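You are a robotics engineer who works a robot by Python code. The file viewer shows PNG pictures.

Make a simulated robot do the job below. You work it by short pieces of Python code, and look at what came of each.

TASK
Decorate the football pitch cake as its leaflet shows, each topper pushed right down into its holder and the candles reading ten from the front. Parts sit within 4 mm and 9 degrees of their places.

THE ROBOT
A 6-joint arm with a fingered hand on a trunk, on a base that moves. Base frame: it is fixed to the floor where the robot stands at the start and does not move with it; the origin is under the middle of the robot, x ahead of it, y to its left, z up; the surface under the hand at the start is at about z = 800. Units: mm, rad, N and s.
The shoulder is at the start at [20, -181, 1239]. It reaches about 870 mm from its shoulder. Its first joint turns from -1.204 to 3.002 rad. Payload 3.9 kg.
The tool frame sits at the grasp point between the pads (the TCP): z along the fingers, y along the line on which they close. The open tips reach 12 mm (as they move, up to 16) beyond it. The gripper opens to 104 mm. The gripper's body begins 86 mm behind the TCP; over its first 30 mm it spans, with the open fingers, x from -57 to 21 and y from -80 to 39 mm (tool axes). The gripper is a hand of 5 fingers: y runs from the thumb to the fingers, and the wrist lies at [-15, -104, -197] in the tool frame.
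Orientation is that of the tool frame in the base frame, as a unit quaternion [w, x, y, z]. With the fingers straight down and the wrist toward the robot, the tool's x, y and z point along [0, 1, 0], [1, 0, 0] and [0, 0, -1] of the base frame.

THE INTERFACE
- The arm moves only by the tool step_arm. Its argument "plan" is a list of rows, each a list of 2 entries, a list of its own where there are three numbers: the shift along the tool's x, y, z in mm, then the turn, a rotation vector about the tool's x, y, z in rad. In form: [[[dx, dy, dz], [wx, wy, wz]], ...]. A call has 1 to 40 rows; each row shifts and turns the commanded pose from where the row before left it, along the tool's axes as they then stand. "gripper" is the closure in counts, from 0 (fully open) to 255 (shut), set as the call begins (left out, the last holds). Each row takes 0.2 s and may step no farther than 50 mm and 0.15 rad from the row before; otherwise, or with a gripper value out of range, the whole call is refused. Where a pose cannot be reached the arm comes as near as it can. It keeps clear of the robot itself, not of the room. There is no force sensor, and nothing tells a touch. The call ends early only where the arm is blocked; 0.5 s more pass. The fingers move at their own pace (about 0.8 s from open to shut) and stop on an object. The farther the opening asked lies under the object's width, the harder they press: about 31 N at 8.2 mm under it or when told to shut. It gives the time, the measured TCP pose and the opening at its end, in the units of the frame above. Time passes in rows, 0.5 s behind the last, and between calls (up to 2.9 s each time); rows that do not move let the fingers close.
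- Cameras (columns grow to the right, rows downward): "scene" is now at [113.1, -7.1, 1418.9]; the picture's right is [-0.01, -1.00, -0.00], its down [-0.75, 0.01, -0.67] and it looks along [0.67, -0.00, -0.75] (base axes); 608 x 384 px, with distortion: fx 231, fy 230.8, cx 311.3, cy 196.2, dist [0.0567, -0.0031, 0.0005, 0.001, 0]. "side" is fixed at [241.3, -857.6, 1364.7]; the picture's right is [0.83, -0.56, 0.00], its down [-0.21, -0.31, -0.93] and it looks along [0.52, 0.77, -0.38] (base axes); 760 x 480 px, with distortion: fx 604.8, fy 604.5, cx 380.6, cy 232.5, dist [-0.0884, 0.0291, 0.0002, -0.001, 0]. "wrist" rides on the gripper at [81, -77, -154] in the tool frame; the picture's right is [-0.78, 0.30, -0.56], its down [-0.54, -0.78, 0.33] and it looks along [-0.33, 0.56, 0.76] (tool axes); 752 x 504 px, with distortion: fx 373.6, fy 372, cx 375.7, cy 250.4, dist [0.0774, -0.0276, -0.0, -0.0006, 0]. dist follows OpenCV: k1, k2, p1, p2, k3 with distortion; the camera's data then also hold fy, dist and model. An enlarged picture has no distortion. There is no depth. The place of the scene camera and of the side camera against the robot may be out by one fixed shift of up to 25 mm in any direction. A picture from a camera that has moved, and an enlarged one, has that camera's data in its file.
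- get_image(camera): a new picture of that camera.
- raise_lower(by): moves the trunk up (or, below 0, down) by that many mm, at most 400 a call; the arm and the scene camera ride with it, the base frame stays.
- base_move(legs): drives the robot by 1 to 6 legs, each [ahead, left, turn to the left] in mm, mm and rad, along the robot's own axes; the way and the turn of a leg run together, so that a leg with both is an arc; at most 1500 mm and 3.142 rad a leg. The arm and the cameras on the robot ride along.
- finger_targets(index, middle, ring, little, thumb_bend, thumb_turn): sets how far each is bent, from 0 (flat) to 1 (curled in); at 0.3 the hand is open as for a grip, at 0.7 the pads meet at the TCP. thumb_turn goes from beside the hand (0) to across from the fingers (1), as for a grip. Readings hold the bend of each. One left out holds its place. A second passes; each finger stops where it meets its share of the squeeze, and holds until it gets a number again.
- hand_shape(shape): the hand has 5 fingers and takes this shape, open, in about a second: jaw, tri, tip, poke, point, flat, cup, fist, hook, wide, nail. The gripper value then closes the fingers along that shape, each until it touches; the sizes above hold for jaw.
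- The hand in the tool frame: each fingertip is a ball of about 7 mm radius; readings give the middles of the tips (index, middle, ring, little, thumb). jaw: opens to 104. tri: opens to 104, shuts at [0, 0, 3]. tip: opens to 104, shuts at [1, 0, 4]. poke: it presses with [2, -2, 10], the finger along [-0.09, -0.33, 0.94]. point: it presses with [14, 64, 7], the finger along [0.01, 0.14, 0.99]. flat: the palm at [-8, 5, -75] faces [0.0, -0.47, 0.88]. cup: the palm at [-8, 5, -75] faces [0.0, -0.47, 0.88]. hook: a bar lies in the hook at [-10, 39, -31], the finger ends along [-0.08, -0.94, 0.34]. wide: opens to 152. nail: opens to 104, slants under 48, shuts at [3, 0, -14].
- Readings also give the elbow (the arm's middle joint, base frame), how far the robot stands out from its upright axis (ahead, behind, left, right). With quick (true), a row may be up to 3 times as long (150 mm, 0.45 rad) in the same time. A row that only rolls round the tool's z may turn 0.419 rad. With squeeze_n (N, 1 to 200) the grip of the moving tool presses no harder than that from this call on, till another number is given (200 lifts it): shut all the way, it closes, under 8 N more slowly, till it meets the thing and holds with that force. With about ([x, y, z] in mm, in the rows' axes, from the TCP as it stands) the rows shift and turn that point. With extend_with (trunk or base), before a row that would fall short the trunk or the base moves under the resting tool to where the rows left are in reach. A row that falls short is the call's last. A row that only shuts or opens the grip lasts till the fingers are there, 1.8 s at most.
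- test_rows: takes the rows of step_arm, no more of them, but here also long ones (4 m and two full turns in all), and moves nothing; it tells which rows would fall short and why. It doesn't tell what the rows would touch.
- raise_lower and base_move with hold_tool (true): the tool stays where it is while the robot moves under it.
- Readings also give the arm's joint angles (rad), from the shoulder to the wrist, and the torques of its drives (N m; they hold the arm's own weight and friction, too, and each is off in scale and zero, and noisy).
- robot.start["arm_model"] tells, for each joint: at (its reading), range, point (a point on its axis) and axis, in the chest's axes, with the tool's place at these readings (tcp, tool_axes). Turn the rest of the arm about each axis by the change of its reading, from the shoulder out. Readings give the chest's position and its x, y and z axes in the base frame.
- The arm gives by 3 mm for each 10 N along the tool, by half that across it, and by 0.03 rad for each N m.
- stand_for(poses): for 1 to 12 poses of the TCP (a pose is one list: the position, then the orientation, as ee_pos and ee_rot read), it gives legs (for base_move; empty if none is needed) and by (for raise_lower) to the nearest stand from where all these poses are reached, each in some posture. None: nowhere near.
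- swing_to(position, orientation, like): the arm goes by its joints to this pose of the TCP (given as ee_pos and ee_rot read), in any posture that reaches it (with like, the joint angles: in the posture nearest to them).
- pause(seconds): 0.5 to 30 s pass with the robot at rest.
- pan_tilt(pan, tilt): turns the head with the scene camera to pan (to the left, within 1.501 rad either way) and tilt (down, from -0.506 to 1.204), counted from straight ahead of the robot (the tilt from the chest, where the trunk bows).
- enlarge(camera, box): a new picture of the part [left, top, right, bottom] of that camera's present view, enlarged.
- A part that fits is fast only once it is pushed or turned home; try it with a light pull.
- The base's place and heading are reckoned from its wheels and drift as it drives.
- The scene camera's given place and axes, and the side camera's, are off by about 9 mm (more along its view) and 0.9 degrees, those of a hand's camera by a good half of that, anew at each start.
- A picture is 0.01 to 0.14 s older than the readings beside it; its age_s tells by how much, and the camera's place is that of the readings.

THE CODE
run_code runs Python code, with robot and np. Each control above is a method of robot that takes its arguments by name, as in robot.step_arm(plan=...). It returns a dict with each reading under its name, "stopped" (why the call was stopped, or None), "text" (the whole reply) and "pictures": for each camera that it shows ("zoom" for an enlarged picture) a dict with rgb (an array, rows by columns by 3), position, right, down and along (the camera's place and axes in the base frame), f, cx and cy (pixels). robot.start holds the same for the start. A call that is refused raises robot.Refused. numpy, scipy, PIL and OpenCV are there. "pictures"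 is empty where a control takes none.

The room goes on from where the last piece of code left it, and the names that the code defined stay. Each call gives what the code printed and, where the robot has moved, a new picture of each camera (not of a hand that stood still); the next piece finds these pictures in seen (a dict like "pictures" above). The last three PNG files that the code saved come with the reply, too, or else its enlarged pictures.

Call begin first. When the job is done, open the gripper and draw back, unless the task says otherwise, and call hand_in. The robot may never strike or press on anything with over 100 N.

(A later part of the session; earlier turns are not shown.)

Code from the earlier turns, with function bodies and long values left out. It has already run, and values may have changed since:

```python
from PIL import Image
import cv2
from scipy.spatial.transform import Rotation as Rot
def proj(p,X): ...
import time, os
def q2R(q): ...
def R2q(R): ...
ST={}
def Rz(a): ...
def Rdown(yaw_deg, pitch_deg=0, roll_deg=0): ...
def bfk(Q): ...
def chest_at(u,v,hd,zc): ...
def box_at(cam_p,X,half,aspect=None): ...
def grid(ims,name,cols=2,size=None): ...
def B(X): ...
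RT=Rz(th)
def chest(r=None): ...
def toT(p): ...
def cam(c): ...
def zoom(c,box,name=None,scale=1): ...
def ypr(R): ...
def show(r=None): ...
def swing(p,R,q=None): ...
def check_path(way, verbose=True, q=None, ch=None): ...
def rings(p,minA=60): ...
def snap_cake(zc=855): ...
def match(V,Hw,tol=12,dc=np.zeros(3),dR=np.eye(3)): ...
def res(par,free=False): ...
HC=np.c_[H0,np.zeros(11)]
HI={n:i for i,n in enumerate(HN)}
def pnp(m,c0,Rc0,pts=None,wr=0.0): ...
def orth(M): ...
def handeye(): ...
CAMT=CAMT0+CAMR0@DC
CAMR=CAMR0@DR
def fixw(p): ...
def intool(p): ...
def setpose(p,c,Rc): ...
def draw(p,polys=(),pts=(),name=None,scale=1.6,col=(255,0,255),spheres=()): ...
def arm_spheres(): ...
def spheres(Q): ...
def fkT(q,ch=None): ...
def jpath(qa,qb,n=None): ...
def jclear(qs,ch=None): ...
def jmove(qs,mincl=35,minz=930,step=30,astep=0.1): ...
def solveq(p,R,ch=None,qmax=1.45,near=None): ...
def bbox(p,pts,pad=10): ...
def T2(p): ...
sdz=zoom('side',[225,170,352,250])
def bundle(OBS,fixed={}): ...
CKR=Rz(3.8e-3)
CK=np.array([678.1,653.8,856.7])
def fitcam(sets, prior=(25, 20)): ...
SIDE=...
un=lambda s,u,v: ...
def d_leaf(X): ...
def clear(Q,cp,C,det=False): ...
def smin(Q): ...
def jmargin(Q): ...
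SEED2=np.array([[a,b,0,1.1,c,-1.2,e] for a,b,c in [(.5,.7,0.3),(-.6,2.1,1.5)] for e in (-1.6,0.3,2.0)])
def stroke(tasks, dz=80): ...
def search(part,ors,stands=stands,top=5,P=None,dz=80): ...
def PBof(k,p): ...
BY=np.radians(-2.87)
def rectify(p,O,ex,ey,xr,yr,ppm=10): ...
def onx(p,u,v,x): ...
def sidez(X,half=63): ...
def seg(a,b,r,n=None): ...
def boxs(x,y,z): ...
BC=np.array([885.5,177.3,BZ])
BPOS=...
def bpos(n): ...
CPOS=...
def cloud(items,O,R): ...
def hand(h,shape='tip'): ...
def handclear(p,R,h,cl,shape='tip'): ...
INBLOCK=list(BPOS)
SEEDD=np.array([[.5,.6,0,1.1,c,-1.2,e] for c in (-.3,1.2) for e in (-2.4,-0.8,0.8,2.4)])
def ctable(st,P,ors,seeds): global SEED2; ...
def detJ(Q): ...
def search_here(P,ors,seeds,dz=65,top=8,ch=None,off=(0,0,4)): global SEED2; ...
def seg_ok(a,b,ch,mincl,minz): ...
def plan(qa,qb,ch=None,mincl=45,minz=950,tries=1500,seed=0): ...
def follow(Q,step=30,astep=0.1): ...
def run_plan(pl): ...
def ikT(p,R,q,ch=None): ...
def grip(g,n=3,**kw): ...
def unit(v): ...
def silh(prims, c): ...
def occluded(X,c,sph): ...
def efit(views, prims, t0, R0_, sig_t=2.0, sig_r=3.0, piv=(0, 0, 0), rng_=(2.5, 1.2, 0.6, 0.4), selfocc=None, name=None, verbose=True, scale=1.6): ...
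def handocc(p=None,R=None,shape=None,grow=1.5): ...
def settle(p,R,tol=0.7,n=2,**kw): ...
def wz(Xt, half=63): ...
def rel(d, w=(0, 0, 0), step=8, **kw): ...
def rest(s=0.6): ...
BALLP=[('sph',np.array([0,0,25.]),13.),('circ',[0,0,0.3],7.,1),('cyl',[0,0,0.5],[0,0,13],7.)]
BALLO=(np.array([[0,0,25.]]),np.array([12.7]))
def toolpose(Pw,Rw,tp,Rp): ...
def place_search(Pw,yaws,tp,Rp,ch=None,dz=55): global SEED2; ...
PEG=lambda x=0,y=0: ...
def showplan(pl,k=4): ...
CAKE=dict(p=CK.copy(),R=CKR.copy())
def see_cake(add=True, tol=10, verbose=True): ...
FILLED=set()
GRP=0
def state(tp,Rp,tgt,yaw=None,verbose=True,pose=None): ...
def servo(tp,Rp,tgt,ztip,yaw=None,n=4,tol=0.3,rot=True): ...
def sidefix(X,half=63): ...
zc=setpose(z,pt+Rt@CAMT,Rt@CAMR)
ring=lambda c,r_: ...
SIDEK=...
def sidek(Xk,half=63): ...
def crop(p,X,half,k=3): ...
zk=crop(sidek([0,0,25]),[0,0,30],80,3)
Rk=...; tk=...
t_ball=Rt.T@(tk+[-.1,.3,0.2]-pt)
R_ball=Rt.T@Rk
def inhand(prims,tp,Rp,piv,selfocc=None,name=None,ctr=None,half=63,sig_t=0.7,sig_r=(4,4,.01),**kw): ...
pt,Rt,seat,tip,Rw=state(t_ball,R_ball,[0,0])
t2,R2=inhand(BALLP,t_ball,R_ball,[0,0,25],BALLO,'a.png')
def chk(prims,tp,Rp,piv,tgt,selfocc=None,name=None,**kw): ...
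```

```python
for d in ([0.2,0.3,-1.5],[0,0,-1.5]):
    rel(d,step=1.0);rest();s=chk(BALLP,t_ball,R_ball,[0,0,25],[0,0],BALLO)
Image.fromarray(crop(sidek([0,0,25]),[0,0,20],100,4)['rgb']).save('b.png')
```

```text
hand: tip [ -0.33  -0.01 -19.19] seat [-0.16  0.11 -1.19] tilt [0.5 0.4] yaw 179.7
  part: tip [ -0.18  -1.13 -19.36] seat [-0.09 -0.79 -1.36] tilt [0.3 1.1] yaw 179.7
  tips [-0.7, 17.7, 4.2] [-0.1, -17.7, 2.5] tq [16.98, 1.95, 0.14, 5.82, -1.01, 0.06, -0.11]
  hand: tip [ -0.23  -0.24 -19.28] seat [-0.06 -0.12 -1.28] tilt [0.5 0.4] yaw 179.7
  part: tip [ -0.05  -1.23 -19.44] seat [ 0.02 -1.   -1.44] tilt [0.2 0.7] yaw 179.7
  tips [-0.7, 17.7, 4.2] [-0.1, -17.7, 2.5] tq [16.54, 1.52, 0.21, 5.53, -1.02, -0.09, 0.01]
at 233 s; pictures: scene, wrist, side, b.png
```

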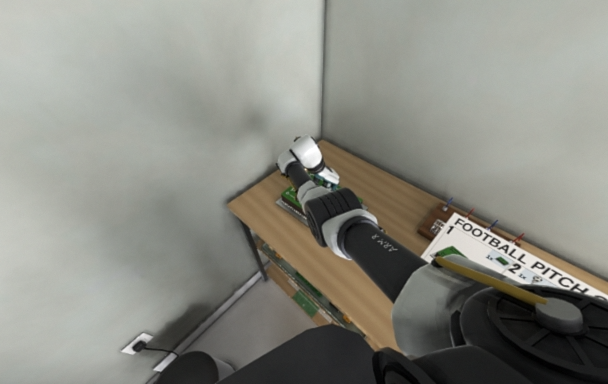

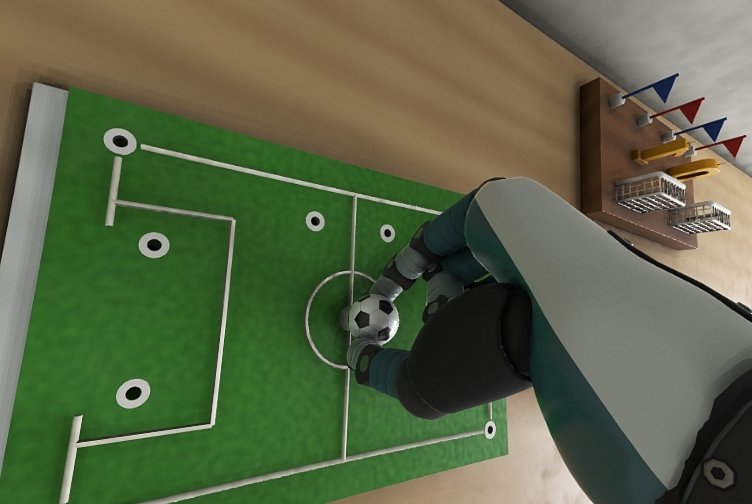

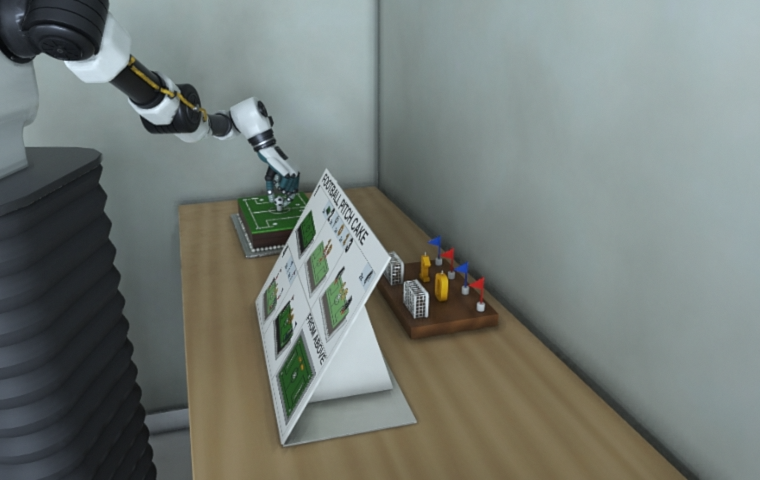

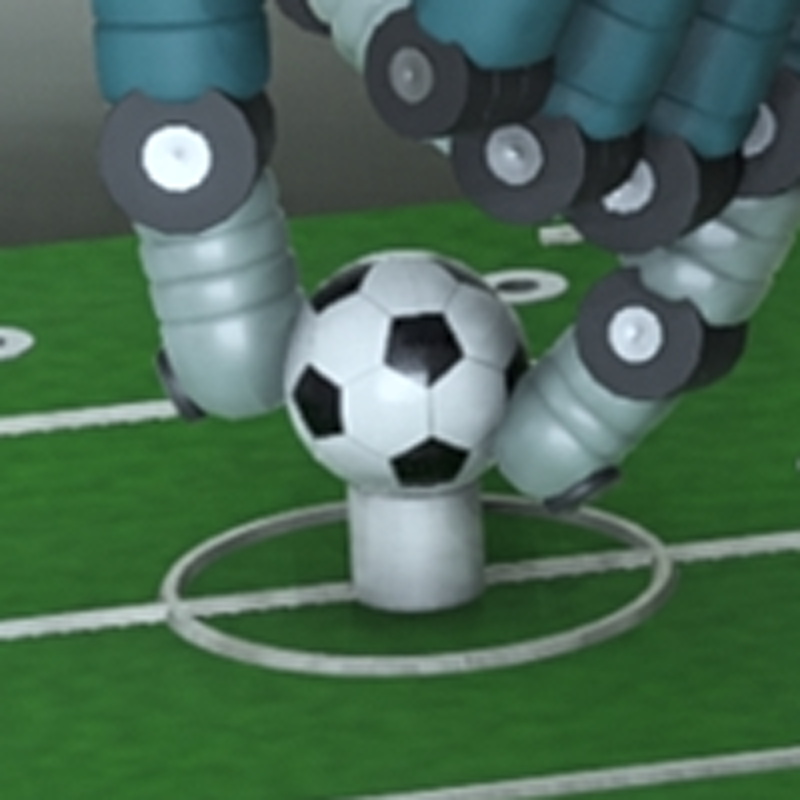

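```python
rel([0,0,-2],step=1.0);rest();s=chk(BALLP,t_ball,R_ball,[0,0,25],[0,0],BALLO);ims=[crop(sidek([0,0,25]),[0,0,20],70,4)['rgb']]
rel([0,0,4.5],step=1.5);rest();s=chk(BALLP,t_ball,R_ball,[0,0,25],[0,0],BALLO);ims.append(crop(sidek([0,0,25]),[0,0,20],70,4)['rgb'])
rel([0,0,2.5],step=1.0);rest();s=chk(BALLP,t_ball,R_ball,[0,0,25],[0,0],BALLO);ims.append(crop(sidek([0,0,25]),[0,0,20],70,4)['rgb'])
grid(ims,'b.png',3)
```

```text
hand: tip [  0.08   0.02 -19.75] seat [ 0.24  0.13 -1.75] tilt [0.5 0.3] yaw 179.7
  part: tip [  0.19  -1.56 -19.56] seat [ 0.26 -1.22 -1.57] tilt [0.2 1.1] yaw 179.7
  tips [-0.7, 17.7, 4.2] [-0.1, -17.7, 2.5] tq [15.63, 1.41, 0.09, 5.09, -0.69, 0.13, -0.05]
  hand: tip [ -0.72   0.49 -19.18] seat [-0.55  0.63 -1.18] tilt [0.5 0.4] yaw 179.7
  part: tip [ -0.54  -0.81 -19.25] seat [-0.48 -0.46 -1.26] tilt [0.2 1.1] yaw 179.7
  tips [-0.7, 17.7, 4.2] [-0.6, -18.0, 2.7] tq [18.42, 0.9, 0.28, 6.32, -1.13, 0.0, -0.04]
  hand: tip [ -0.92  -0.19 -16.45] seat [-0.76 -0.05  1.55] tilt [0.5 0.4] yaw 179.7
  part: tip [ -0.84  -1.29 -16.64] seat [-0.73 -1.05  1.36] tilt [0.4 0.8] yaw 179.7
  tips [-0.7, 17.7, 4.2] [-0.6, -18.0, 2.7] tq [18.25, 1.22, -0.01, 6.76, -1.25, -0.05, -0.02]
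at 237 s; pictures: scene, wrist, side, b.png
```

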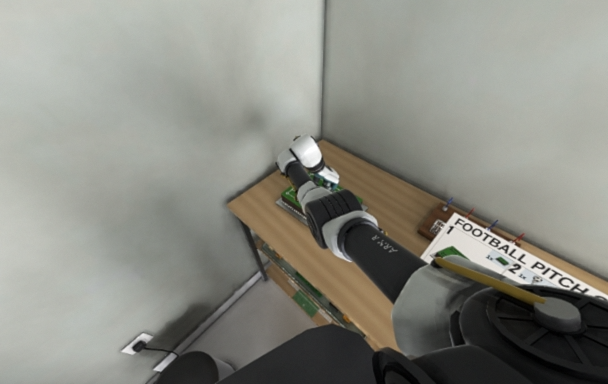

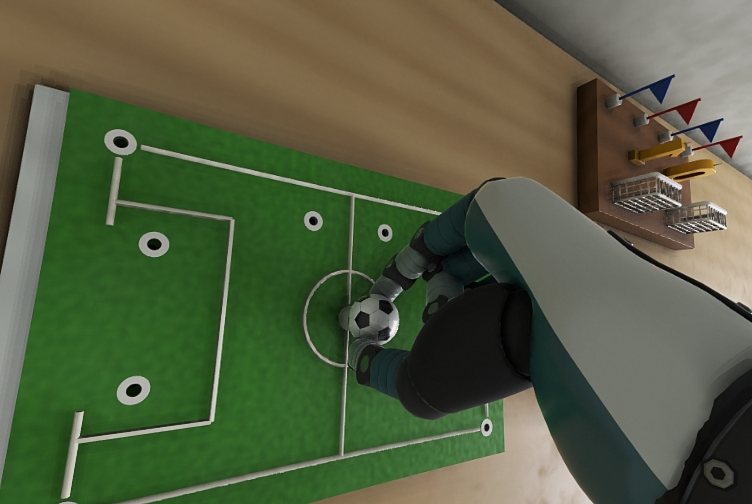

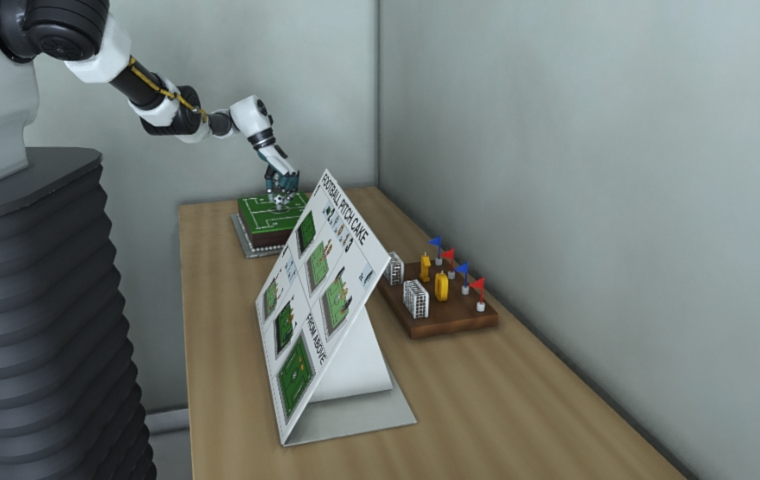

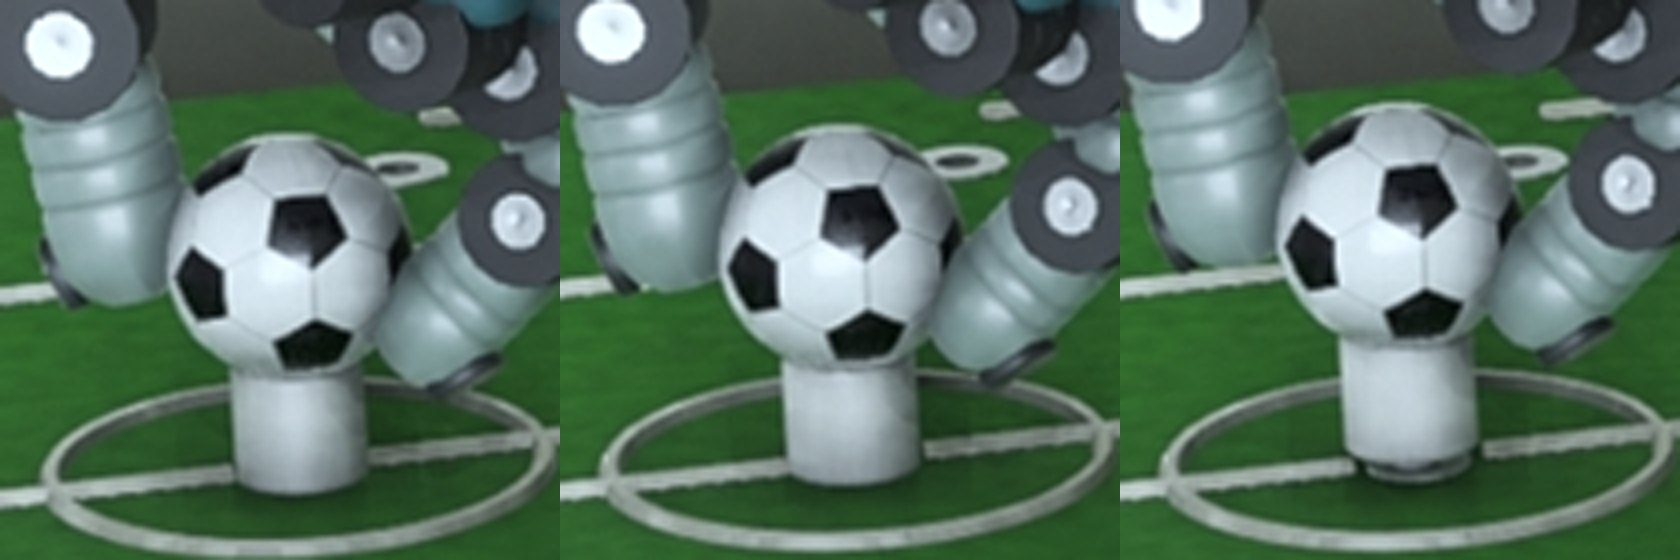

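```python
grip(255,3,squeeze_n=24)
rel([0.5,0,-4],step=1.5);rest();s=chk(BALLP,t_ball,R_ball,[0,0,25],[0,0],BALLO)
rel([0,0,-4],step=1.5);rest();s=chk(BALLP,t_ball,R_ball,[0,0,25],[0,0],BALLO)
rel([0,0,-4],step=1.5);rest(1);s=chk(BALLP,t_ball,R_ball,[0,0,25],[0,0],BALLO);ims=[crop(sidek([0,0,25]),[0,0,20],70,4)['rgb']]
rel([0,0,8],step=1.5);rest();s=chk(BALLP,t_ball,R_ball,[0,0,25],[0,0],BALLO);ims.append(crop(sidek([0,0,25]),[0,0,20],70,4)['rgb'])
rel([0,0,3.5],step=1.0);rest();s=chk(BALLP,t_ball,R_ball,[0,0,25],[0,0],BALLO);ims.append(crop(sidek([0,0,25]),[0,0,20],70,4)['rgb'])
grid(ims,'b.png',3)
```

```text
hand: tip [ -0.05  -0.16 -19.42] seat [ 0.12 -0.02 -1.42] tilt [0.5 0.4] yaw 179.7
  part: tip [  0.45  -1.06 -19.47] seat [ 0.63 -0.88 -1.47] tilt [0.6 0.6] yaw 179.7
  tips [1.3, 17.0, 4.1] [-0.3, -16.7, 1.6] tq [16.79, 1.28, -0.1, 6.17, -1.02, -0.04, -0.09]
  hand: tip [  0.22   0.41 -20.1 ] seat [ 0.37  0.52 -2.1 ] tilt [0.5 0.4] yaw 179.6
  part: tip [  0.65  -1.14 -19.78] seat [ 0.79 -0.8  -1.79] tilt [0.4 1.1] yaw 179.6
  tips [1.3, 17.0, 4.1] [-1.0, -16.7, 3.2] tq [15.48, 1.44, -0.29, 5.26, -0.65, 0.38, 0.02]
  hand: tip [  0.37   0.81 -20.87] seat [ 0.5   0.89 -2.87] tilt [0.4 0.2] yaw 179.6
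  part: tip [  0.7   -1.13 -20.11] seat [ 0.79 -0.77 -2.12] tilt [0.3 1.1] yaw 179.6
  tips [0.0, 16.1, 4.0] [-1.0, -16.7, 3.2] tq [13.17, 1.42, -0.28, 3.79, -0.25, 0.63, 0.06]
  hand: tip [ -0.81  -0.08 -20.19] seat [-0.62  0.06 -2.19] tilt [0.6 0.4] yaw 179.7
  part: tip [  0.74  -0.46 -20.15] seat [ 0.77 -0.17 -2.16] tilt [0.1 0.9] yaw 179.7
  tips [0.2, 17.1, 3.6] [2.1, -17.3, 1.5] tq [17.14, 1.54, 0.2, 6.55, -1.14, 0.03, -0.05]
  hand: tip [ -1.28  -0.61 -17.12] seat [-1.12 -0.48  0.88] tilt [0.5 0.4] yaw 179.7
  part: tip [ -0.85  -1.36 -16.79] seat [-0.5  -1.35  1.2 ] tilt [1.1 0. ] yaw 179.7
  tips [0.2, 17.1, 3.6] [-1.2, -17.0, 2.9] tq [18.68, 1.39, 0.06, 6.54, -1.16, -0.03, -0.08]
at 246 s; pictures: scene, wrist, side, b.png
```

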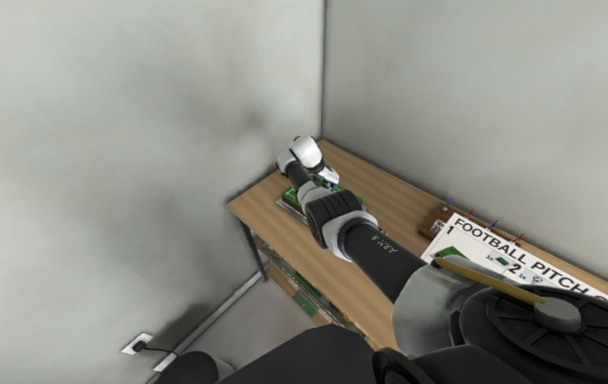

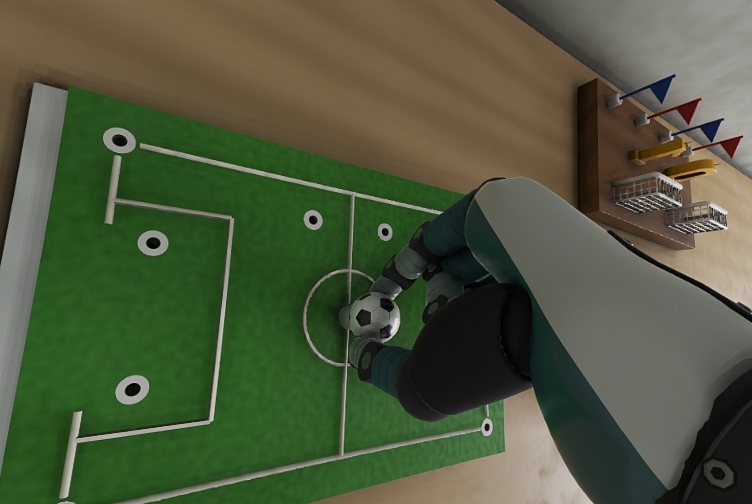

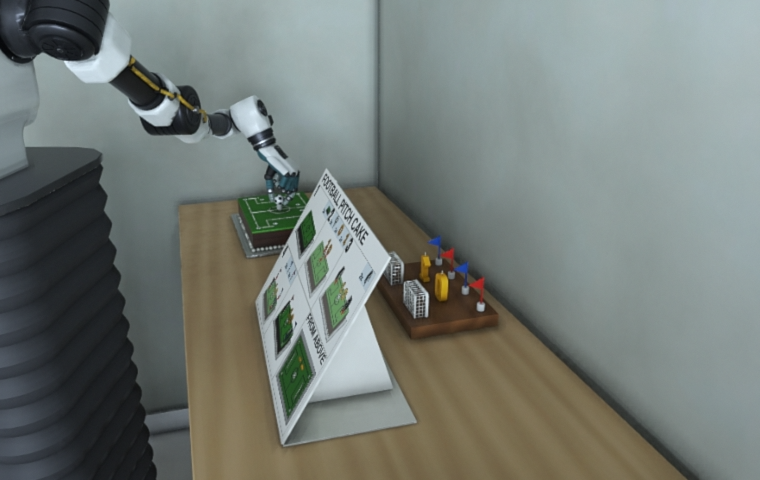

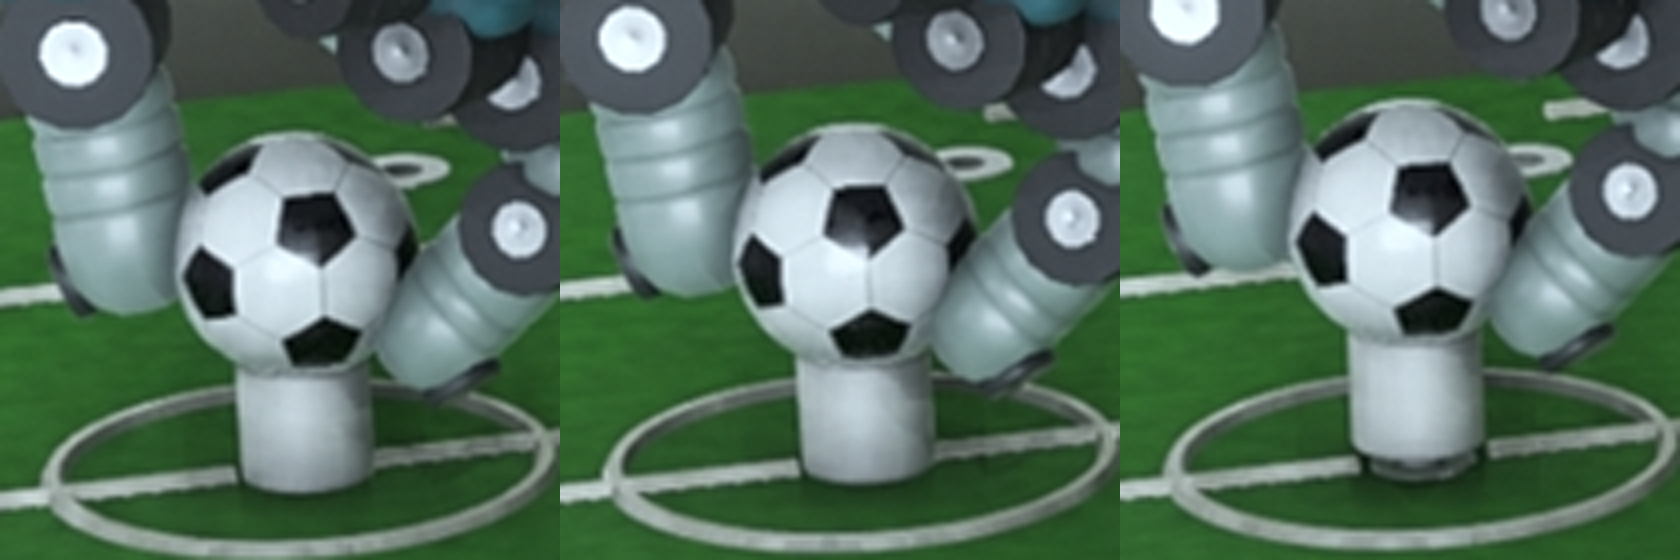

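```python
grip(255,3,squeeze_n=8)
rel([0.6,0.5,-3.8],step=1.5);rest();s=chk(BALLP,t_ball,R_ball,[0,0,25],[0,0],BALLO)
grip(168,5);show();rel([0,0,15],step=4);rel([0,0,55],step=15);rest();show()
FILLED.add('ctr');pt,Rt=see_cake()
z=wz(Rt.T@(np.array([0,0,20])-pt),63);zc=setpose(z,pt+Rt@CAMT,Rt@CAMR);zk=crop(sidek([0,0,25]),[0,0,20],70,3)
tk,Rk=efit([(zc,handocc(pt,Rt)),(zk,None)],BALLP,np.zeros(3),np.eye(3),sig_t=2,sig_r=[4,4,.01],piv=[0,0,25],selfocc=BALLO,name='a.png',scale=1.0);print(tk,Rk[:,2])
```

```text
hand: tip [ -0.21  -0.37 -20.1 ] seat [-0.02 -0.23 -2.11] tilt [0.6 0.4] yaw 179.7
  part: tip [  0.23  -1.33 -19.83] seat [ 0.33 -1.13 -1.83] tilt [0.3 0.6] yaw 179.7
  tips [0.2, 17.1, 3.6] [0.0, -18.5, 2.8] tq [16.72, 1.73, 0.05, 5.82, -0.99, -0.05, -0.05]
t 251.0 p [678.7 652.7 878.8] ypr [-27.6 -12.4  -4.4] open 35.2 q [ 0.91  0.07  0.    0.45 -0.39 -1.44  1.63] cz 1345.3
t 255.0 p [678.2 652.9 950.4] ypr [-27.6 -12.4  -4.4] open 35.2 q [ 0.87  0.08  0.    0.76 -0.38 -1.69  1.52] cz 1345.3
holders ['k1', 'k0', 'gLf', 'gLb', 'FL', 'BL'] rms 0.02 cake at [679.2 653.6 856.3] drot [-0.09  0.07 -0.15]
efit n 82 med 0.10 in 0.80; efit n 84 med 0.08 in 0.76; dt [ 0.82 -0.52 -0.57] dr [-0.5 -1.8 -0. ] sd [0.06 0.07 0.07] [0.5 0.3 0. ]
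[ 1.616 -0.75  -0.554] [-0.032  0.009  0.999]
at 255 s; pictures: scene, wrist, side, a.png
```

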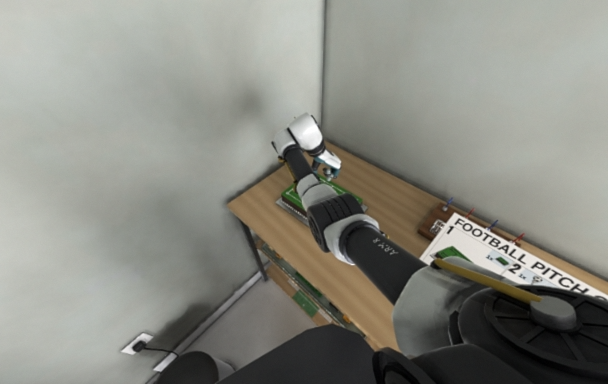

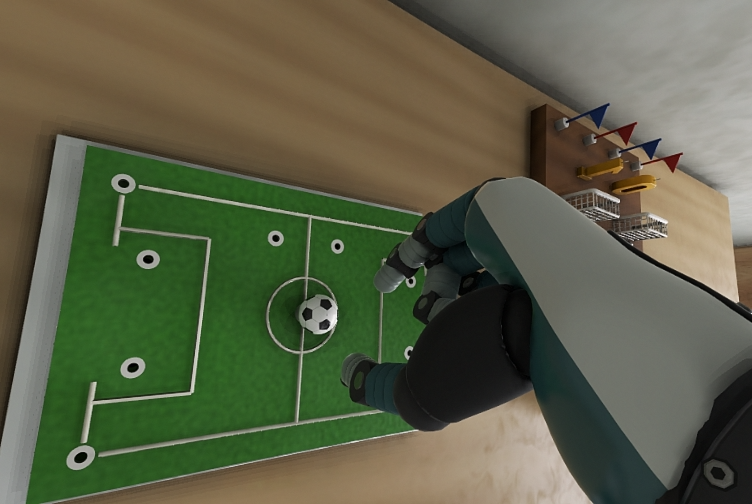

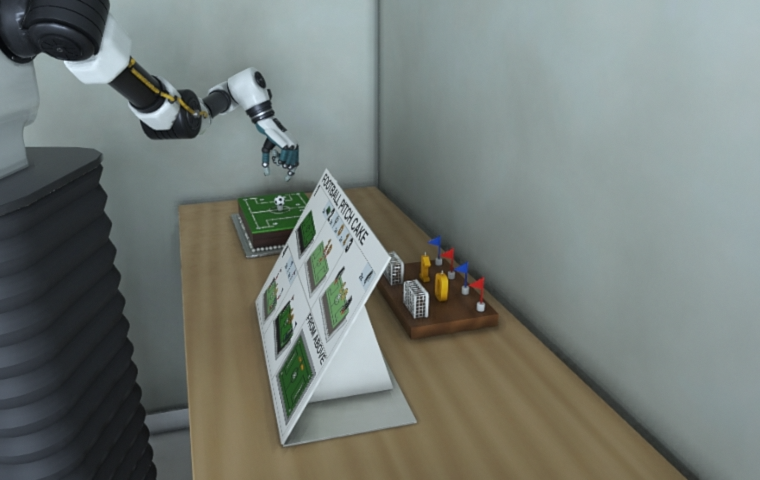

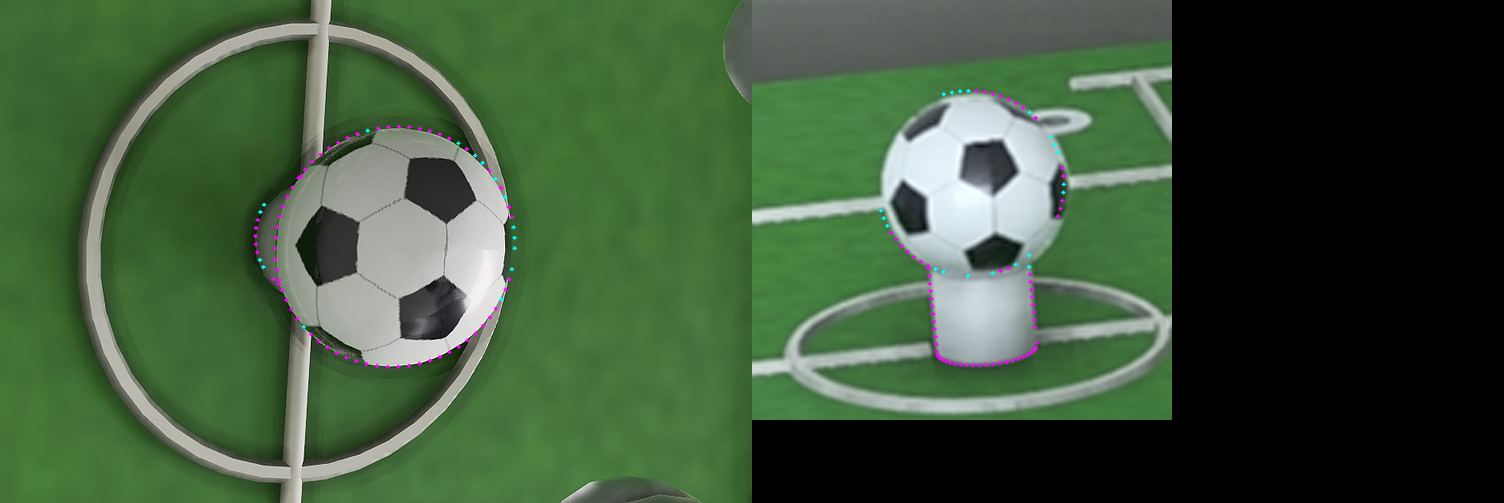

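```python
INBLOCK.remove('ball');ONCAKE=['ball']
def blockcloud(ex): return cloud([BPOS[n] for n in INBLOCK if n!=ex],BC,Rz(BY))
def cakecloud(): return cloud([CPOS[n] for n in ONCAKE],CAKE['p'],CAKE['R'])
for n,h in(('c1',42),('c0',46)):
    P=bpos(n)+[0,0,h];cl=blockcloud(n)
    for y,pits,hh in((177,(-20,-15,-12,-9,-6),18),(87,(-10,-5,0,5),27)):
        ors=[(y,p_,r_) for p_ in pits for r_ in range(-35,25,5)]
        ors=[o for o in ors if handclear(P-Rdown(*o)@[0,0,4],Rdown(*o),hh,cl)>3]
        print(n,y,len(ors));best=search_here(P,ors,SEEDD,dz=45,top=5)
```

```text
c1 177 19
c1 87 48
(87, -10, -5) score 51 leaf 51 wall 85 smin 22 jm 0.71 [ 0.08  1.11  0.    0.74  1.64 -1.04 -1.32]
(87, -5, -5) score 47 leaf 54 wall 86 smin 19 jm 0.63 [ 0.09  1.12  0.    0.67  1.78 -1.04 -1.44]
(87, 5, -10) score 41 leaf 41 wall 91 smin 23 jm 0.31 [-0.11  1.17  0.    0.69  2.21 -0.92 -1.69]
(87, -10, -10) score 41 leaf 41 wall 90 smin 23 jm 0.71 [-0.16  1.18  0.    0.95  1.75 -0.85 -1.25]
(87, 0, -10) score 40 leaf 40 wall 90 smin 24 jm 0.42 [-0.16  1.19  0.    0.81  2.09 -0.85 -1.54]
c0 177 41
c0 87 46
(87, -10, -5) score 32 leaf 58 wall 88 smin 13 jm 0.49 [-0.07  1.19  0.    0.57  1.92 -1.08 -1.58]
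(87, -10, -10) score 26 leaf 26 wall 92 smin 12 jm 0.30 [-0.2   1.11  0.    0.33 -0.94  1.04  1.14]
(87, 0, -10) score 21 leaf 42 wall 93 smin 14 jm 0.04 [-0.21  1.21  0.    0.53  2.32 -1.03 -1.84]
(87, -5, -10) score 15 leaf 15 wall 93 smin 8 jm 0.12 [-0.07  1.08  0.    0.16 -0.93  1.14  1.  ]
(87, 0, -15) score 4 leaf 4 wall 97 smin 5 jm 0.11 [-0.37  1.08  0.    0.42 -0.55  0.98  0.92]
at 255 s; pictures: none, as the robot has not moved
```

```python
PK=dict(c0=bpos('c0')+[0,0,38],c1=bpos('c1')+[0,0,40],g1=bpos('g1')+[-8,0,32],g2=bpos('g2')+[-8,0,32])
for n in('R1','B1','R2','B2'):PK[n]=bpos(n)+[-8,0,55]
def searchall(part,ors,stands,seeds,top=3,dz=45,P=None):
    global SEED2
    SEED2=seeds;P=np.array(PK[part] if P is None else P,float);keys=[(st,o) for st in stands for o in ors]
    out=stroke([(P-Rdown(*o)@[0,0,4],Rdown(*o),*chest_at(*st)) for st,o in keys],dz)
    sc=out[0].reshape(len(stands),len(ors));return sc.max(1),[ors[j] for j in sc.argmax(1)]
stD=[(140,v,h,z) for v in (257,190,120,50) for h in (60,67,75,85) for z in (1345,1290)]
stU=[(140,v,h,z) for v in (257,190,120) for h in (55,67,78) for z in (1240,1190,1140)]
SD=np.array([[a,b,0,.8,c,-1.1,e] for a,b,c in[(.2,1.1,1.7),(.5,.8,.6)] for e in(-1.5,2.2)]);SU=np.array([[-.8,2.1,0,1.2,2,-1.3,e] for e in(-1.5,2.5)])
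for lab,sts,seeds,y in(('down',stD,SD,87),('down',stD,SD,-93),('up',stU,SU,-93)):
    ors=[(y,0,r_) for r_ in range(-25,36,5)]
    res={n:searchall(n,ors,sts,seeds) for n in PK};print(lab,y,list(PK))
    for i,st in enumerate(sts):
        row=[(res[n][0][i],res[n][1][i][2]) for n in PK]
        if max(a for a,b in row)>32: print(st,' '.join('%7s'%('.' if a<15 else '%d(%d)'%(a,b)) for a,b in row))
```

```text
down 87 ['c0', 'c1', 'g1', 'g2', 'R1', 'B1', 'R2', 'B2']
(140, 257, 60, 1345) 31(-15) 33(-10)       .   23(5)       . 55(-25) 41(-20) 30(-20)
(140, 257, 60, 1290)  41(-5) 33(-10)  32(10)   19(5) 22(-20) 36(-20) 35(-25)       .
(140, 257, 67, 1345) 30(-10) 40(-10)       .  33(10)       .       . 56(-20) 45(-20)
(140, 257, 67, 1290)       .   43(0)       .  37(10)       .       . 27(-10) 44(-15)
(140, 257, 75, 1345)       .       .       .  39(10)       .       .       . 33(-15)
(140, 190, 60, 1345) 38(-10) 19(-10)   30(5)       . 58(-25) 42(-20) 28(-20) 17(-20)
(140, 190, 60, 1290) 36(-10)       .  31(10)       . 42(-15) 40(-20) 21(-10)       .
(140, 190, 67, 1345) 42(-10) 40(-10)   30(5)   27(5)       . 59(-20) 48(-20) 29(-20)
(140, 190, 67, 1290)   38(0)  44(-5)  35(15)   27(5)       . 35(-10) 45(-15) 19(-10)
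(140, 190, 75, 1345)       .  54(-5)       .  44(10)       .       . 44(-15) 59(-20)
(140, 190, 75, 1290)       .   26(5)       .  38(15)       .       .       . 42(-10)
(140, 120, 60, 1345)  29(-5)       .  26(10)       . 43(-20) 27(-20) 25(-20) 21(-25)
(140, 120, 60, 1290) 20(-15)       .   27(5)       . 44(-20) 16(-10)       .       .
(140, 120, 67, 1345)  45(-5)  28(-5)  43(10)       . 57(-20) 51(-25) 28(-20) 24(-20)
(140, 120, 67, 1290)   41(0) 16(-15)  39(15)       . 36(-10) 40(-10) 19(-20)       .
(140, 120, 75, 1345)  41(-5)  51(-5)  15(10)  35(10)       . 51(-15) 63(-20) 34(-20)
(140, 120, 75, 1290)   31(5)   43(0)       .  44(10)       .       . 39(-10) 32(-20)
(140, 120, 85, 1345)       .       .       .  18(10)       .       .       . 43(-20)
(140, 50, 67, 1345)  29(-5)       .   30(5)   15(5) 53(-25) 41(-15) 25(-20)       .
(140, 50, 67, 1290) 29(-10)       .  32(10)       . 44(-10) 22(-20)       .       .
(140, 50, 75, 1345)  56(-5)  33(-5)  47(10)   19(5) 48(-15) 61(-15) 34(-20)       .
(140, 50, 75, 1290)   43(5) 30(-10)  38(20)       .  27(-5) 34(-10) 35(-20)       .
(140, 50, 85, 1345)       .  54(-5)       .  44(10)       .       . 52(-15) 46(-20)
(140, 50, 85, 1290)       .   29(5)       .  44(15)       .       .       . 38(-15)
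down -93 ['c0', 'c1', 'g1', 'g2', 'R1', 'B1', 'R2', 'B2']
up -93 ['c0', 'c1', 'g1', 'g2', 'R1', 'B1', 'R2', 'B2']
(140, 257, 55, 1190)   37(0)  40(10) 44(-15)   48(5)  39(15)  37(15)  31(20)       .
(140, 257, 55, 1140)   37(0)   45(5) 42(-20) 62(-10)  23(10)  37(15)  36(15)  39(20)
(140, 257, 67, 1190)       .   42(5)       . 64(-10)       .       .  36(15)  34(15)
(140, 257, 67, 1140)       .   32(0)       . 48(-15)       .       .  19(10)  34(15)
(140, 190, 55, 1190)   34(5)       . 34(-10)       .  39(15)  30(20)       .       .
(140, 190, 55, 1140)   37(0)  25(10) 42(-20)       .  38(15)  37(15)  33(15)       .
(140, 190, 67, 1190)   35(0)   49(5) 29(-25)  55(-5)       .  37(15)  36(15)  17(35)
(140, 190, 67, 1140)       .   38(5)       . 51(-10)       .       .  36(15)  51(20)
(140, 190, 78, 1190)       .  18(-5)       . 31(-15)       .       .       .  34(15)
(140, 190, 78, 1140)       .       .       . 28(-25)       .       .       .  34(15)
(140, 120, 55, 1140)   34(0)       . 38(-15)       .  39(15)  35(15)       .       .
(140, 120, 67, 1190)   37(0)  16(15) 47(-15)  23(25)  37(15)  37(15)       .       .
(140, 120, 67, 1140)   37(0)   37(5) 42(-20)  45(-5)       .  37(15)  36(15)  19(25)
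(140, 120, 78, 1190)       .   43(5)       .  51(-5)       .       .  36(15)       .
(140, 120, 78, 1140)       .   35(0)       . 46(-15)       .       .  34(15)  46(20)
at 255 s; pictures: none, as the robot has not moved
```

```python
PL=dict(c1=(CK+[52,24,40],90,5),c0=(CK+[52,-24,38],90,0),gR=(CK+[0,-104,32],0,-15),gL=(CK+[0,104,32],0,10),FL=(CK+[-72,104,55],0,15),BL=(CK+[72,104,55],0,15),FR=(CK+[-72,-104,55],0,-20),BR=(CK+[72,-104,55],0,-20))
sts=[(138,257,h,z) for h in(55,60,67,75,85) for z in(1345,1290,1240,1190,1140)]
res={n:searchall(n,[(y,0,r_)],sts,SEEDD,P=P,dz=50)[0] for n,(P,y,r_) in PL.items()};print(list(PL))
for i,st in enumerate(sts): print(st,' '.join('%5s'%('.' if res[n][i]<-100 else '%d'%res[n][i]) for n in PL))
```

```text
['c1', 'c0', 'gR', 'gL', 'FL', 'BL', 'FR', 'BR']
(138, 257, 55, 1345)     .    92   121     .    40     .    58   118
(138, 257, 55, 1290)     .   113   121     .    26     .    47   144
(138, 257, 55, 1240)    90    85   104    86    16     .    40   144
(138, 257, 55, 1190)   102    59    63    78     5   108    32    98
(138, 257, 55, 1140)    87    42    23    73     .   135     .    51
(138, 257, 60, 1345)     .   125   121     .    76     .   101   144
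(138, 257, 60, 1290)    75    92   121    80    66     .    92   144
(138, 257, 60, 1240)   110    64    92   115    58    93    46   119
(138, 257, 60, 1190)    85    36    38   115    49   135     2    67
(138, 257, 60, 1140)    72    20     .    87    43   118     .    21
(138, 257, 67, 1345)    47    99   121    46   133     .    99   144
(138, 257, 67, 1290)   106    62    99   115   127   105    43   126
(138, 257, 67, 1240)    80    34    43   115   123   135     .    73
(138, 257, 67, 1190)    56     1     .   108    82   133     .    20
(138, 257, 67, 1140)    47   -18     .    68    47    92     .     .
(138, 257, 75, 1345)   105    71   115   115   135    98    42   134
(138, 257, 75, 1290)    70    36    43   115   135   135     .    73
(138, 257, 75, 1240)    44     7     .   115   105   135     .    18
(138, 257, 75, 1190)    18   -21     .    83    65   107     .     .
(138, 257, 75, 1140)     7    23     .    46    31    69     .     .
(138, 257, 85, 1345)    76    62    59   115   135   135     .    87
(138, 257, 85, 1290)    40     5     .   115   125   135     .    18
(138, 257, 85, 1240)    13     .     .   106    84   130     .     .
(138, 257, 85, 1190)    27     .     .    65    46    91     .     .
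(138, 257, 85, 1140)     .     .     .    29     .    57     .    43
at 255 s; pictures: none, as the robot has not moved
```

```python
OFF=np.zeros(3)
def upd(r):
    ST['r']=r; ST['p']=RT.T@(np.array(r['ee_pos'],float)-OFF); ST['R']=RT.T@q2R(r['ee_rot']); ST['q']=np.array(r['joint angles']); return r
def chest(r=None):
    r=r or ST['r'];return RT.T@(np.array(r['chest position'])-OFF),RT.T@np.array(r['chest axes']).T
def toT(p):
    p=dict(p);p['position']=RT.T@(np.array(p['position'],float)-OFF)
    for k in('right','down','along'):p[k]=RT.T@np.array(p[k],float)
    p['tp']=ST['p'].copy();p['tR']=ST['R'].copy();return p
def swing(p,R,q=None):
    kw={} if q is None else dict(like=[float(a) for a in q])
    return upd(robot.swing_to(position=[float(a) for a in RT@np.array(p,float)+OFF],orientation=R2q(RT@R),**kw))
def stand():
    x,y,h=ST['r']['robot x, y, heading'];p=RT.T@(np.array([x,y,0])-OFF);return (round(p[0]),round(p[1]),round(np.degrees(h-np.arctan2(RT[1,0],RT[0,0])),1),round(ST['r']['chest position'][2]))
def reloc(moves=([0,0,0],[8,-8,6],[-8,8,-6])):
    # re-anchor my room frame on the cake after the base has moved
    global RT,OFF,GRP
    GRP+=1;A=[];ys=[]
    for d in moves:
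        if np.any(d): rel(d)
        rest();o=see_cake(add=False,tol=20)
        if o is None: continue
        w=fixw(cam('wrist'));Rw=np.c_[w['right'],w['down'],w['along']]@CAMR.T
        Rt=CAKE['R']@o[1];ys+=[Rot.from_matrix(ST['R']@Rt.T).as_rotvec()[2],Rot.from_matrix(Rw@Rt.T).as_rotvec()[2]];A.append((w['position']-Rw@CAMT,CAKE['p']+CAKE['R']@o[0]))
    dy=np.mean(ys);m=np.mean([a for a,b in A],0);t=np.mean([b for a,b in A],0)
    RT2=RT@Rz(dy);OFF2=RT@m+OFF-RT2@t;print('reloc yaw %.2f'%np.degrees(dy),'shift',(m-t).round(1))
    OFF2[2]=0.;RT,OFF=RT2,OFF2;upd(ST['r']);print('stand',stand())
p1=np.array([700,620,1010.]);R1=Rdown(30,-5,0)
q1,e=ikT(p1,R1,[.5,.3,0,1.4,0,-1.4,.6]);pl=plan(ST['q'],q1,minz=945);showplan(pl);run_plan(pl);show()
ch=chest_at(138,257,57.3,1190);q2,e=ikT(p1,R1,q1,ch);print(q2,e,clear(q2[None],*ch,True))
r=upd(robot.base_move(legs=[[0,0,float(np.radians(-10))]],hold_tool=True));show();print(stand(),r['stopped'])
r=upd(robot.raise_lower(by=-155,hold_tool=True));show();print(stand(),r['stopped'])
reloc()
```

```text
L 1.31 cross None minclear 147 minsm 63
677 652 954 (-24 -12 -3) | 687 647 962 (-11 -14 -1) | 694 639 974 (1 -13 0) | 699 630 990 (15 -9 1) | 699 619 1010 (30 -4 0)
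t 258.8 p [ 703.9  617.6 1007.3] ypr [30.  -5.1 -0.2] open 35.2 q [ 0.55  0.25  0.    1.48 -0.08 -1.56  0.55] cz 1344.7
[ 0.968  0.028  0.     1.496 -0.227 -1.872  0.336] 7.136320036910946e-05 (array([152.168]), array([251.837]), array([131.582]))
t 260.8 p [ 702.5  619.6 1007.4] ypr [30.2 -5.2  0.2] open 35.2 q [ 0.69  0.02  0.    1.29 -0.23 -1.47  0.43] cz 1344.6
(137, 255, np.float64(57.0), 1345) None
t 263.8 p [ 702.9  620.9 1008.7] ypr [30.2 -5.2  0.2] open 35.2 q [ 0.98  0.02  0.    1.48 -0.23 -1.86  0.33] cz 1189.5
(137, 255, np.float64(57.0), 1190) None
holders ['k1', 'k0', 'gLf', 'gLb', 'gRf', 'gRb', 'FL', 'BL'] rms 0.02 cake at [677.6 656.2 857.2] drot [0.06 0.11 0.09]
holders ['k1', 'k0', 'gLf', 'gLb', 'gRf', 'gRb', 'BL'] rms 0.02 cake at [677.6 655.4 856.8] drot [0.03 0.11 0.09]
holders ['k1', 'k0', 'gLf', 'gLb', 'gRf', 'gRb', 'FL', 'BL'] rms 0.02 cake at [678.5 654.8 856. ] drot [ 0.06 -0.02  0.11]
reloc yaw 0.09 shift [-0.4  1.8 -0.3]
stand (137, 254, np.float64(56.9), 1190)
at 267 s; pictures: scene, wrist, side, 500_zoom.png, 501_zoom.png, 502_zoom.png
```

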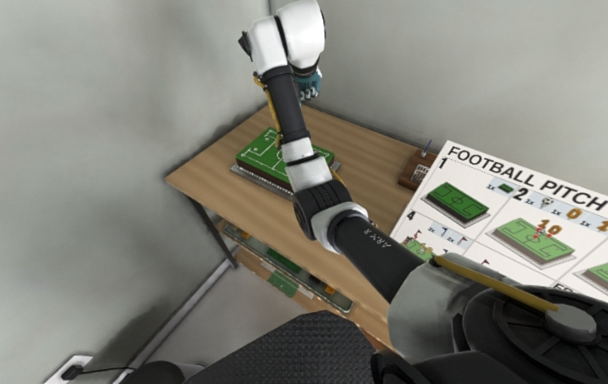

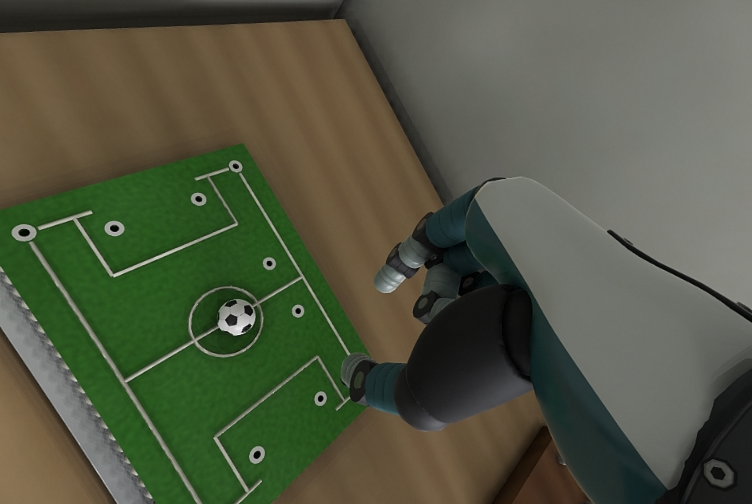

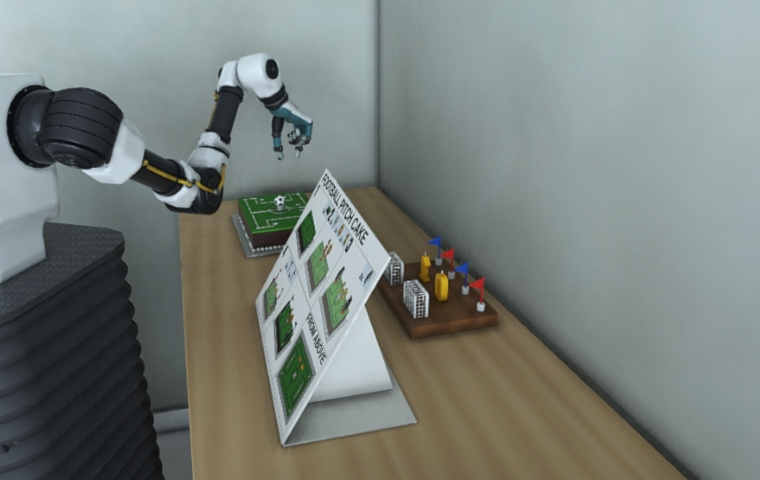

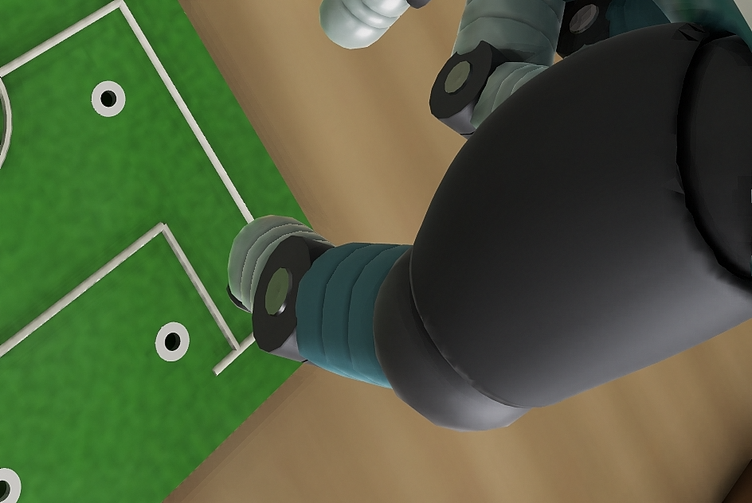

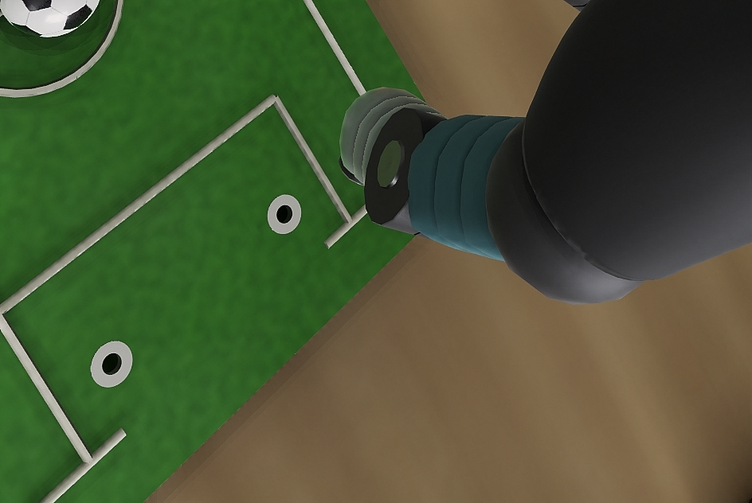

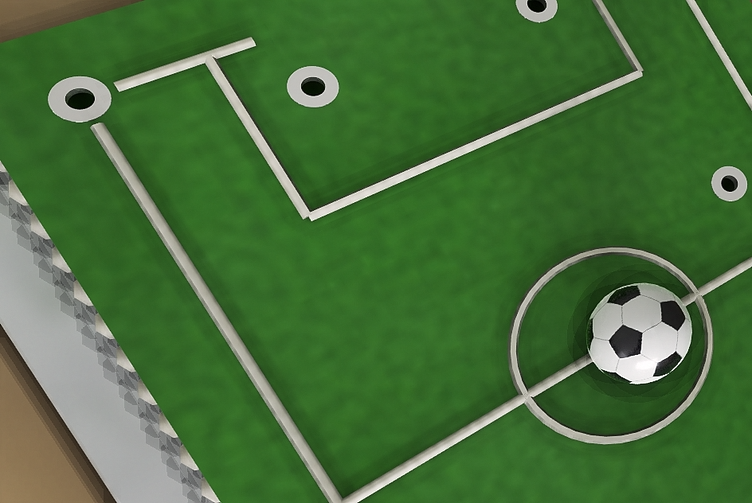

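```python
def dummy(): Image.new('RGB',(8,8)).save('z.png')
P=bpos('c0')+[0,0,37];cl=blockcloud('c0')
ors=[(-92.9,0,r_) for r_ in range(-5,15,2)]
best=search_here(P,ors,SU,dz=60,top=10)
print([round(handclear(P-Rdown(*o)@[0,0,4],Rdown(*o),28,cl)) for o in ors])
```

```text
(-92.9, 0, 1) score 41 leaf 43 wall 16 smin 37 jm 0.18 [-0.97  2.1   0.    1.25  1.89 -1.2   2.54]
(-92.9, 0, 3) score 39 leaf 39 wall 22 smin 37 jm 0.22 [-0.93  2.07  0.    1.3   1.81 -1.2   2.61]
(-92.9, 0, -1) score 35 leaf 48 wall 10 smin 36 jm 0.13 [-1.02  2.13  0.    1.19  1.97 -1.21  2.46]
(-92.9, 0, 5) score 33 leaf 33 wall 28 smin 36 jm 0.26 [-0.89  2.04  0.    1.35  1.73 -1.21  2.67]
(-92.9, 0, -3) score 29 leaf 52 wall 4 smin 35 jm 0.09 [-1.07  2.16  0.    1.13  2.05 -1.22  2.39]
(-92.9, 0, 7) score 27 leaf 27 wall 35 smin 34 jm 0.27 [-0.86  2.01  0.    1.39  1.66 -1.22  2.74]
(-92.9, 0, 9) score 21 leaf 21 wall 41 smin 32 jm 0.21 [-0.82  1.98  0.    1.43  1.58 -1.23  2.8 ]
(-92.9, 0, -5) score 16 leaf 54 wall -2 smin 33 jm 0.03 [-1.12  2.19  0.    1.06  2.13 -1.23  2.31]
(-92.9, 0, 11) score 14 leaf 14 wall 48 smin 28 jm 0.15 [-0.79  1.95  0.    1.47  1.51 -1.25  2.85]
(-92.9, 0, 13) score 8 leaf 8 wall 54 smin 24 jm 0.10 [-0.76  1.91  0.    1.5   1.44 -1.27  2.9 ]
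[23, 23, 24, 25, 25, 26, 27, 25, 23, 22]
at 267 s; pictures: none, as the robot has not moved
```

```python
def d_box(W,lo,hi): return np.linalg.norm(np.maximum(0,np.maximum(np.array(lo)-W,W-np.array(hi))),axis=-1)
def obst():
    B_=[(CK+[-112,-152,-60],CK+[112,152,-52]),(CK+[-88,-128,-60],CK+[88,128,0]),([795,42,800],[978,312,892])]
    for n in ONCAKE:
        P_,r_=cloud([CPOS[n]],CK,CKR);B_.append((P_.min(0)-r_.max(),P_.max(0)+r_.max()))
    return B_
OB=obst()
def clear(Q,cp,C,det=False):
    S,rad=spheres(Q);W=S@C.T+cp if C.ndim==2 else np.einsum('nij,nkj->nki',C,S)+cp[:,None]
    dl=(d_leaf(W)-rad).min(1);dw=(1022+0.026*W[...,1]-W[...,0]-rad).min(1);dw=np.minimum(dw,(945-W[...,1]-rad).min(1))
    dt=np.where(W[...,0]>370,W[...,2]-800-rad,999)[:,:-2].min(1)
    for lo,hi in OB: dt=np.minimum(dt,(d_box(W[:,:-5],lo,hi)-rad[:-5]).min(1))
    if det: return dl,dw,dt
    return np.minimum(np.minimum(dl,dw),dt)
def find_cross(qa,qb,ch=None,N=60000,seed=1,mincl=70):
    # pairs of postures either side of the fold, high in free air
    ch=ch or chest();cp,C=ch;rg=np.random.default_rng(seed)
    Qm=(qa+qb)/2+rg.normal(size=(N,7))*[.35,0,0,.35,.45,.3,.5];Qm[:,1]=1.57+rg.normal(size=N)*.12
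    dq=np.array([-.2,.22,0,0,.18,.12,.12]);A=Qm-dq;B_=Qm+dq
    k=(jmargin(A)>.1)&(jmargin(B_)>.1);A,B_,Qm=A[k],B_[k],Qm[k]
    k=(detJ(A)<0)&(detJ(B_)>0)&(smin(A)>17)&(smin(B_)>17);A,B_,Qm=A[k],B_[k],Qm[k]
    ok=np.ones(len(A),bool)
    for Q_ in(A,Qm,B_):
        x,R,_,_=bfk(Q_);ok&=(clear(Q_,cp,C)>mincl)&((x@C.T+cp)[:,2]>1000)&((C@R)[:,2,2]<-.7)
    A,B_=A[ok],B_[ok];o=np.argsort(np.linalg.norm(A-qa,axis=1)+np.linalg.norm(B_-qb,axis=1));return A[o],B_[o]
def plan2(qa,qb,ch=None,mincl=45,minz=950):
    # qa elbow-down, qb elbow-up -> (down plan, up plan)
    A,B_=find_cross(qa,qb,ch);print(len(A),'crossings')
    for a,b in list(zip(A,B_))[:40]:
        p2=plan(b,qb,ch,mincl,minz,tries=120)
        if p2 is None: continue
        p1=plan(qa,a,ch,mincl,minz,tries=120)
        if p1 is not None: return p1,p2
def hop(q):
    x0,Ra=fkT(ST['q']);x,R=fkT(q);swing(x+ST['p']-x0,ST['R']@Ra.T@R,q)
    ok=np.sign(detJ(ST['q'])[0])==np.sign(detJ(q)[0])
    if not ok: print('branch wrong');show()
    return ok
Rg=Rdown(-92.9,0,4);pg=P-Rg@[0,0,4];qg,e=ikT(pg,Rg,best[1][1]);qp,e=ikT(pg+[0,0,65],Rg,qg);print(qp,e)
t0=time.time();PP2=plan2(ST['q'],qp);print(time.time()-t0)
for p_ in PP2: showplan(p_);print([q.round(2) for q in p_[1]])
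```

```text
[-0.606  1.943  0.     1.402  1.606 -1.459  2.618] 0.001203876338621142
0 crossings
1.4536080360412598
Traceback (most recent call last):
  File "code68", line 42, in <module>
    for p_ in PP2: showplan(p_);print([q.round(2) for q in p_[1]])
              ^^^
TypeError: 'NoneType' object is not iterable
at 267 s; pictures: none, as the robot has not moved
```

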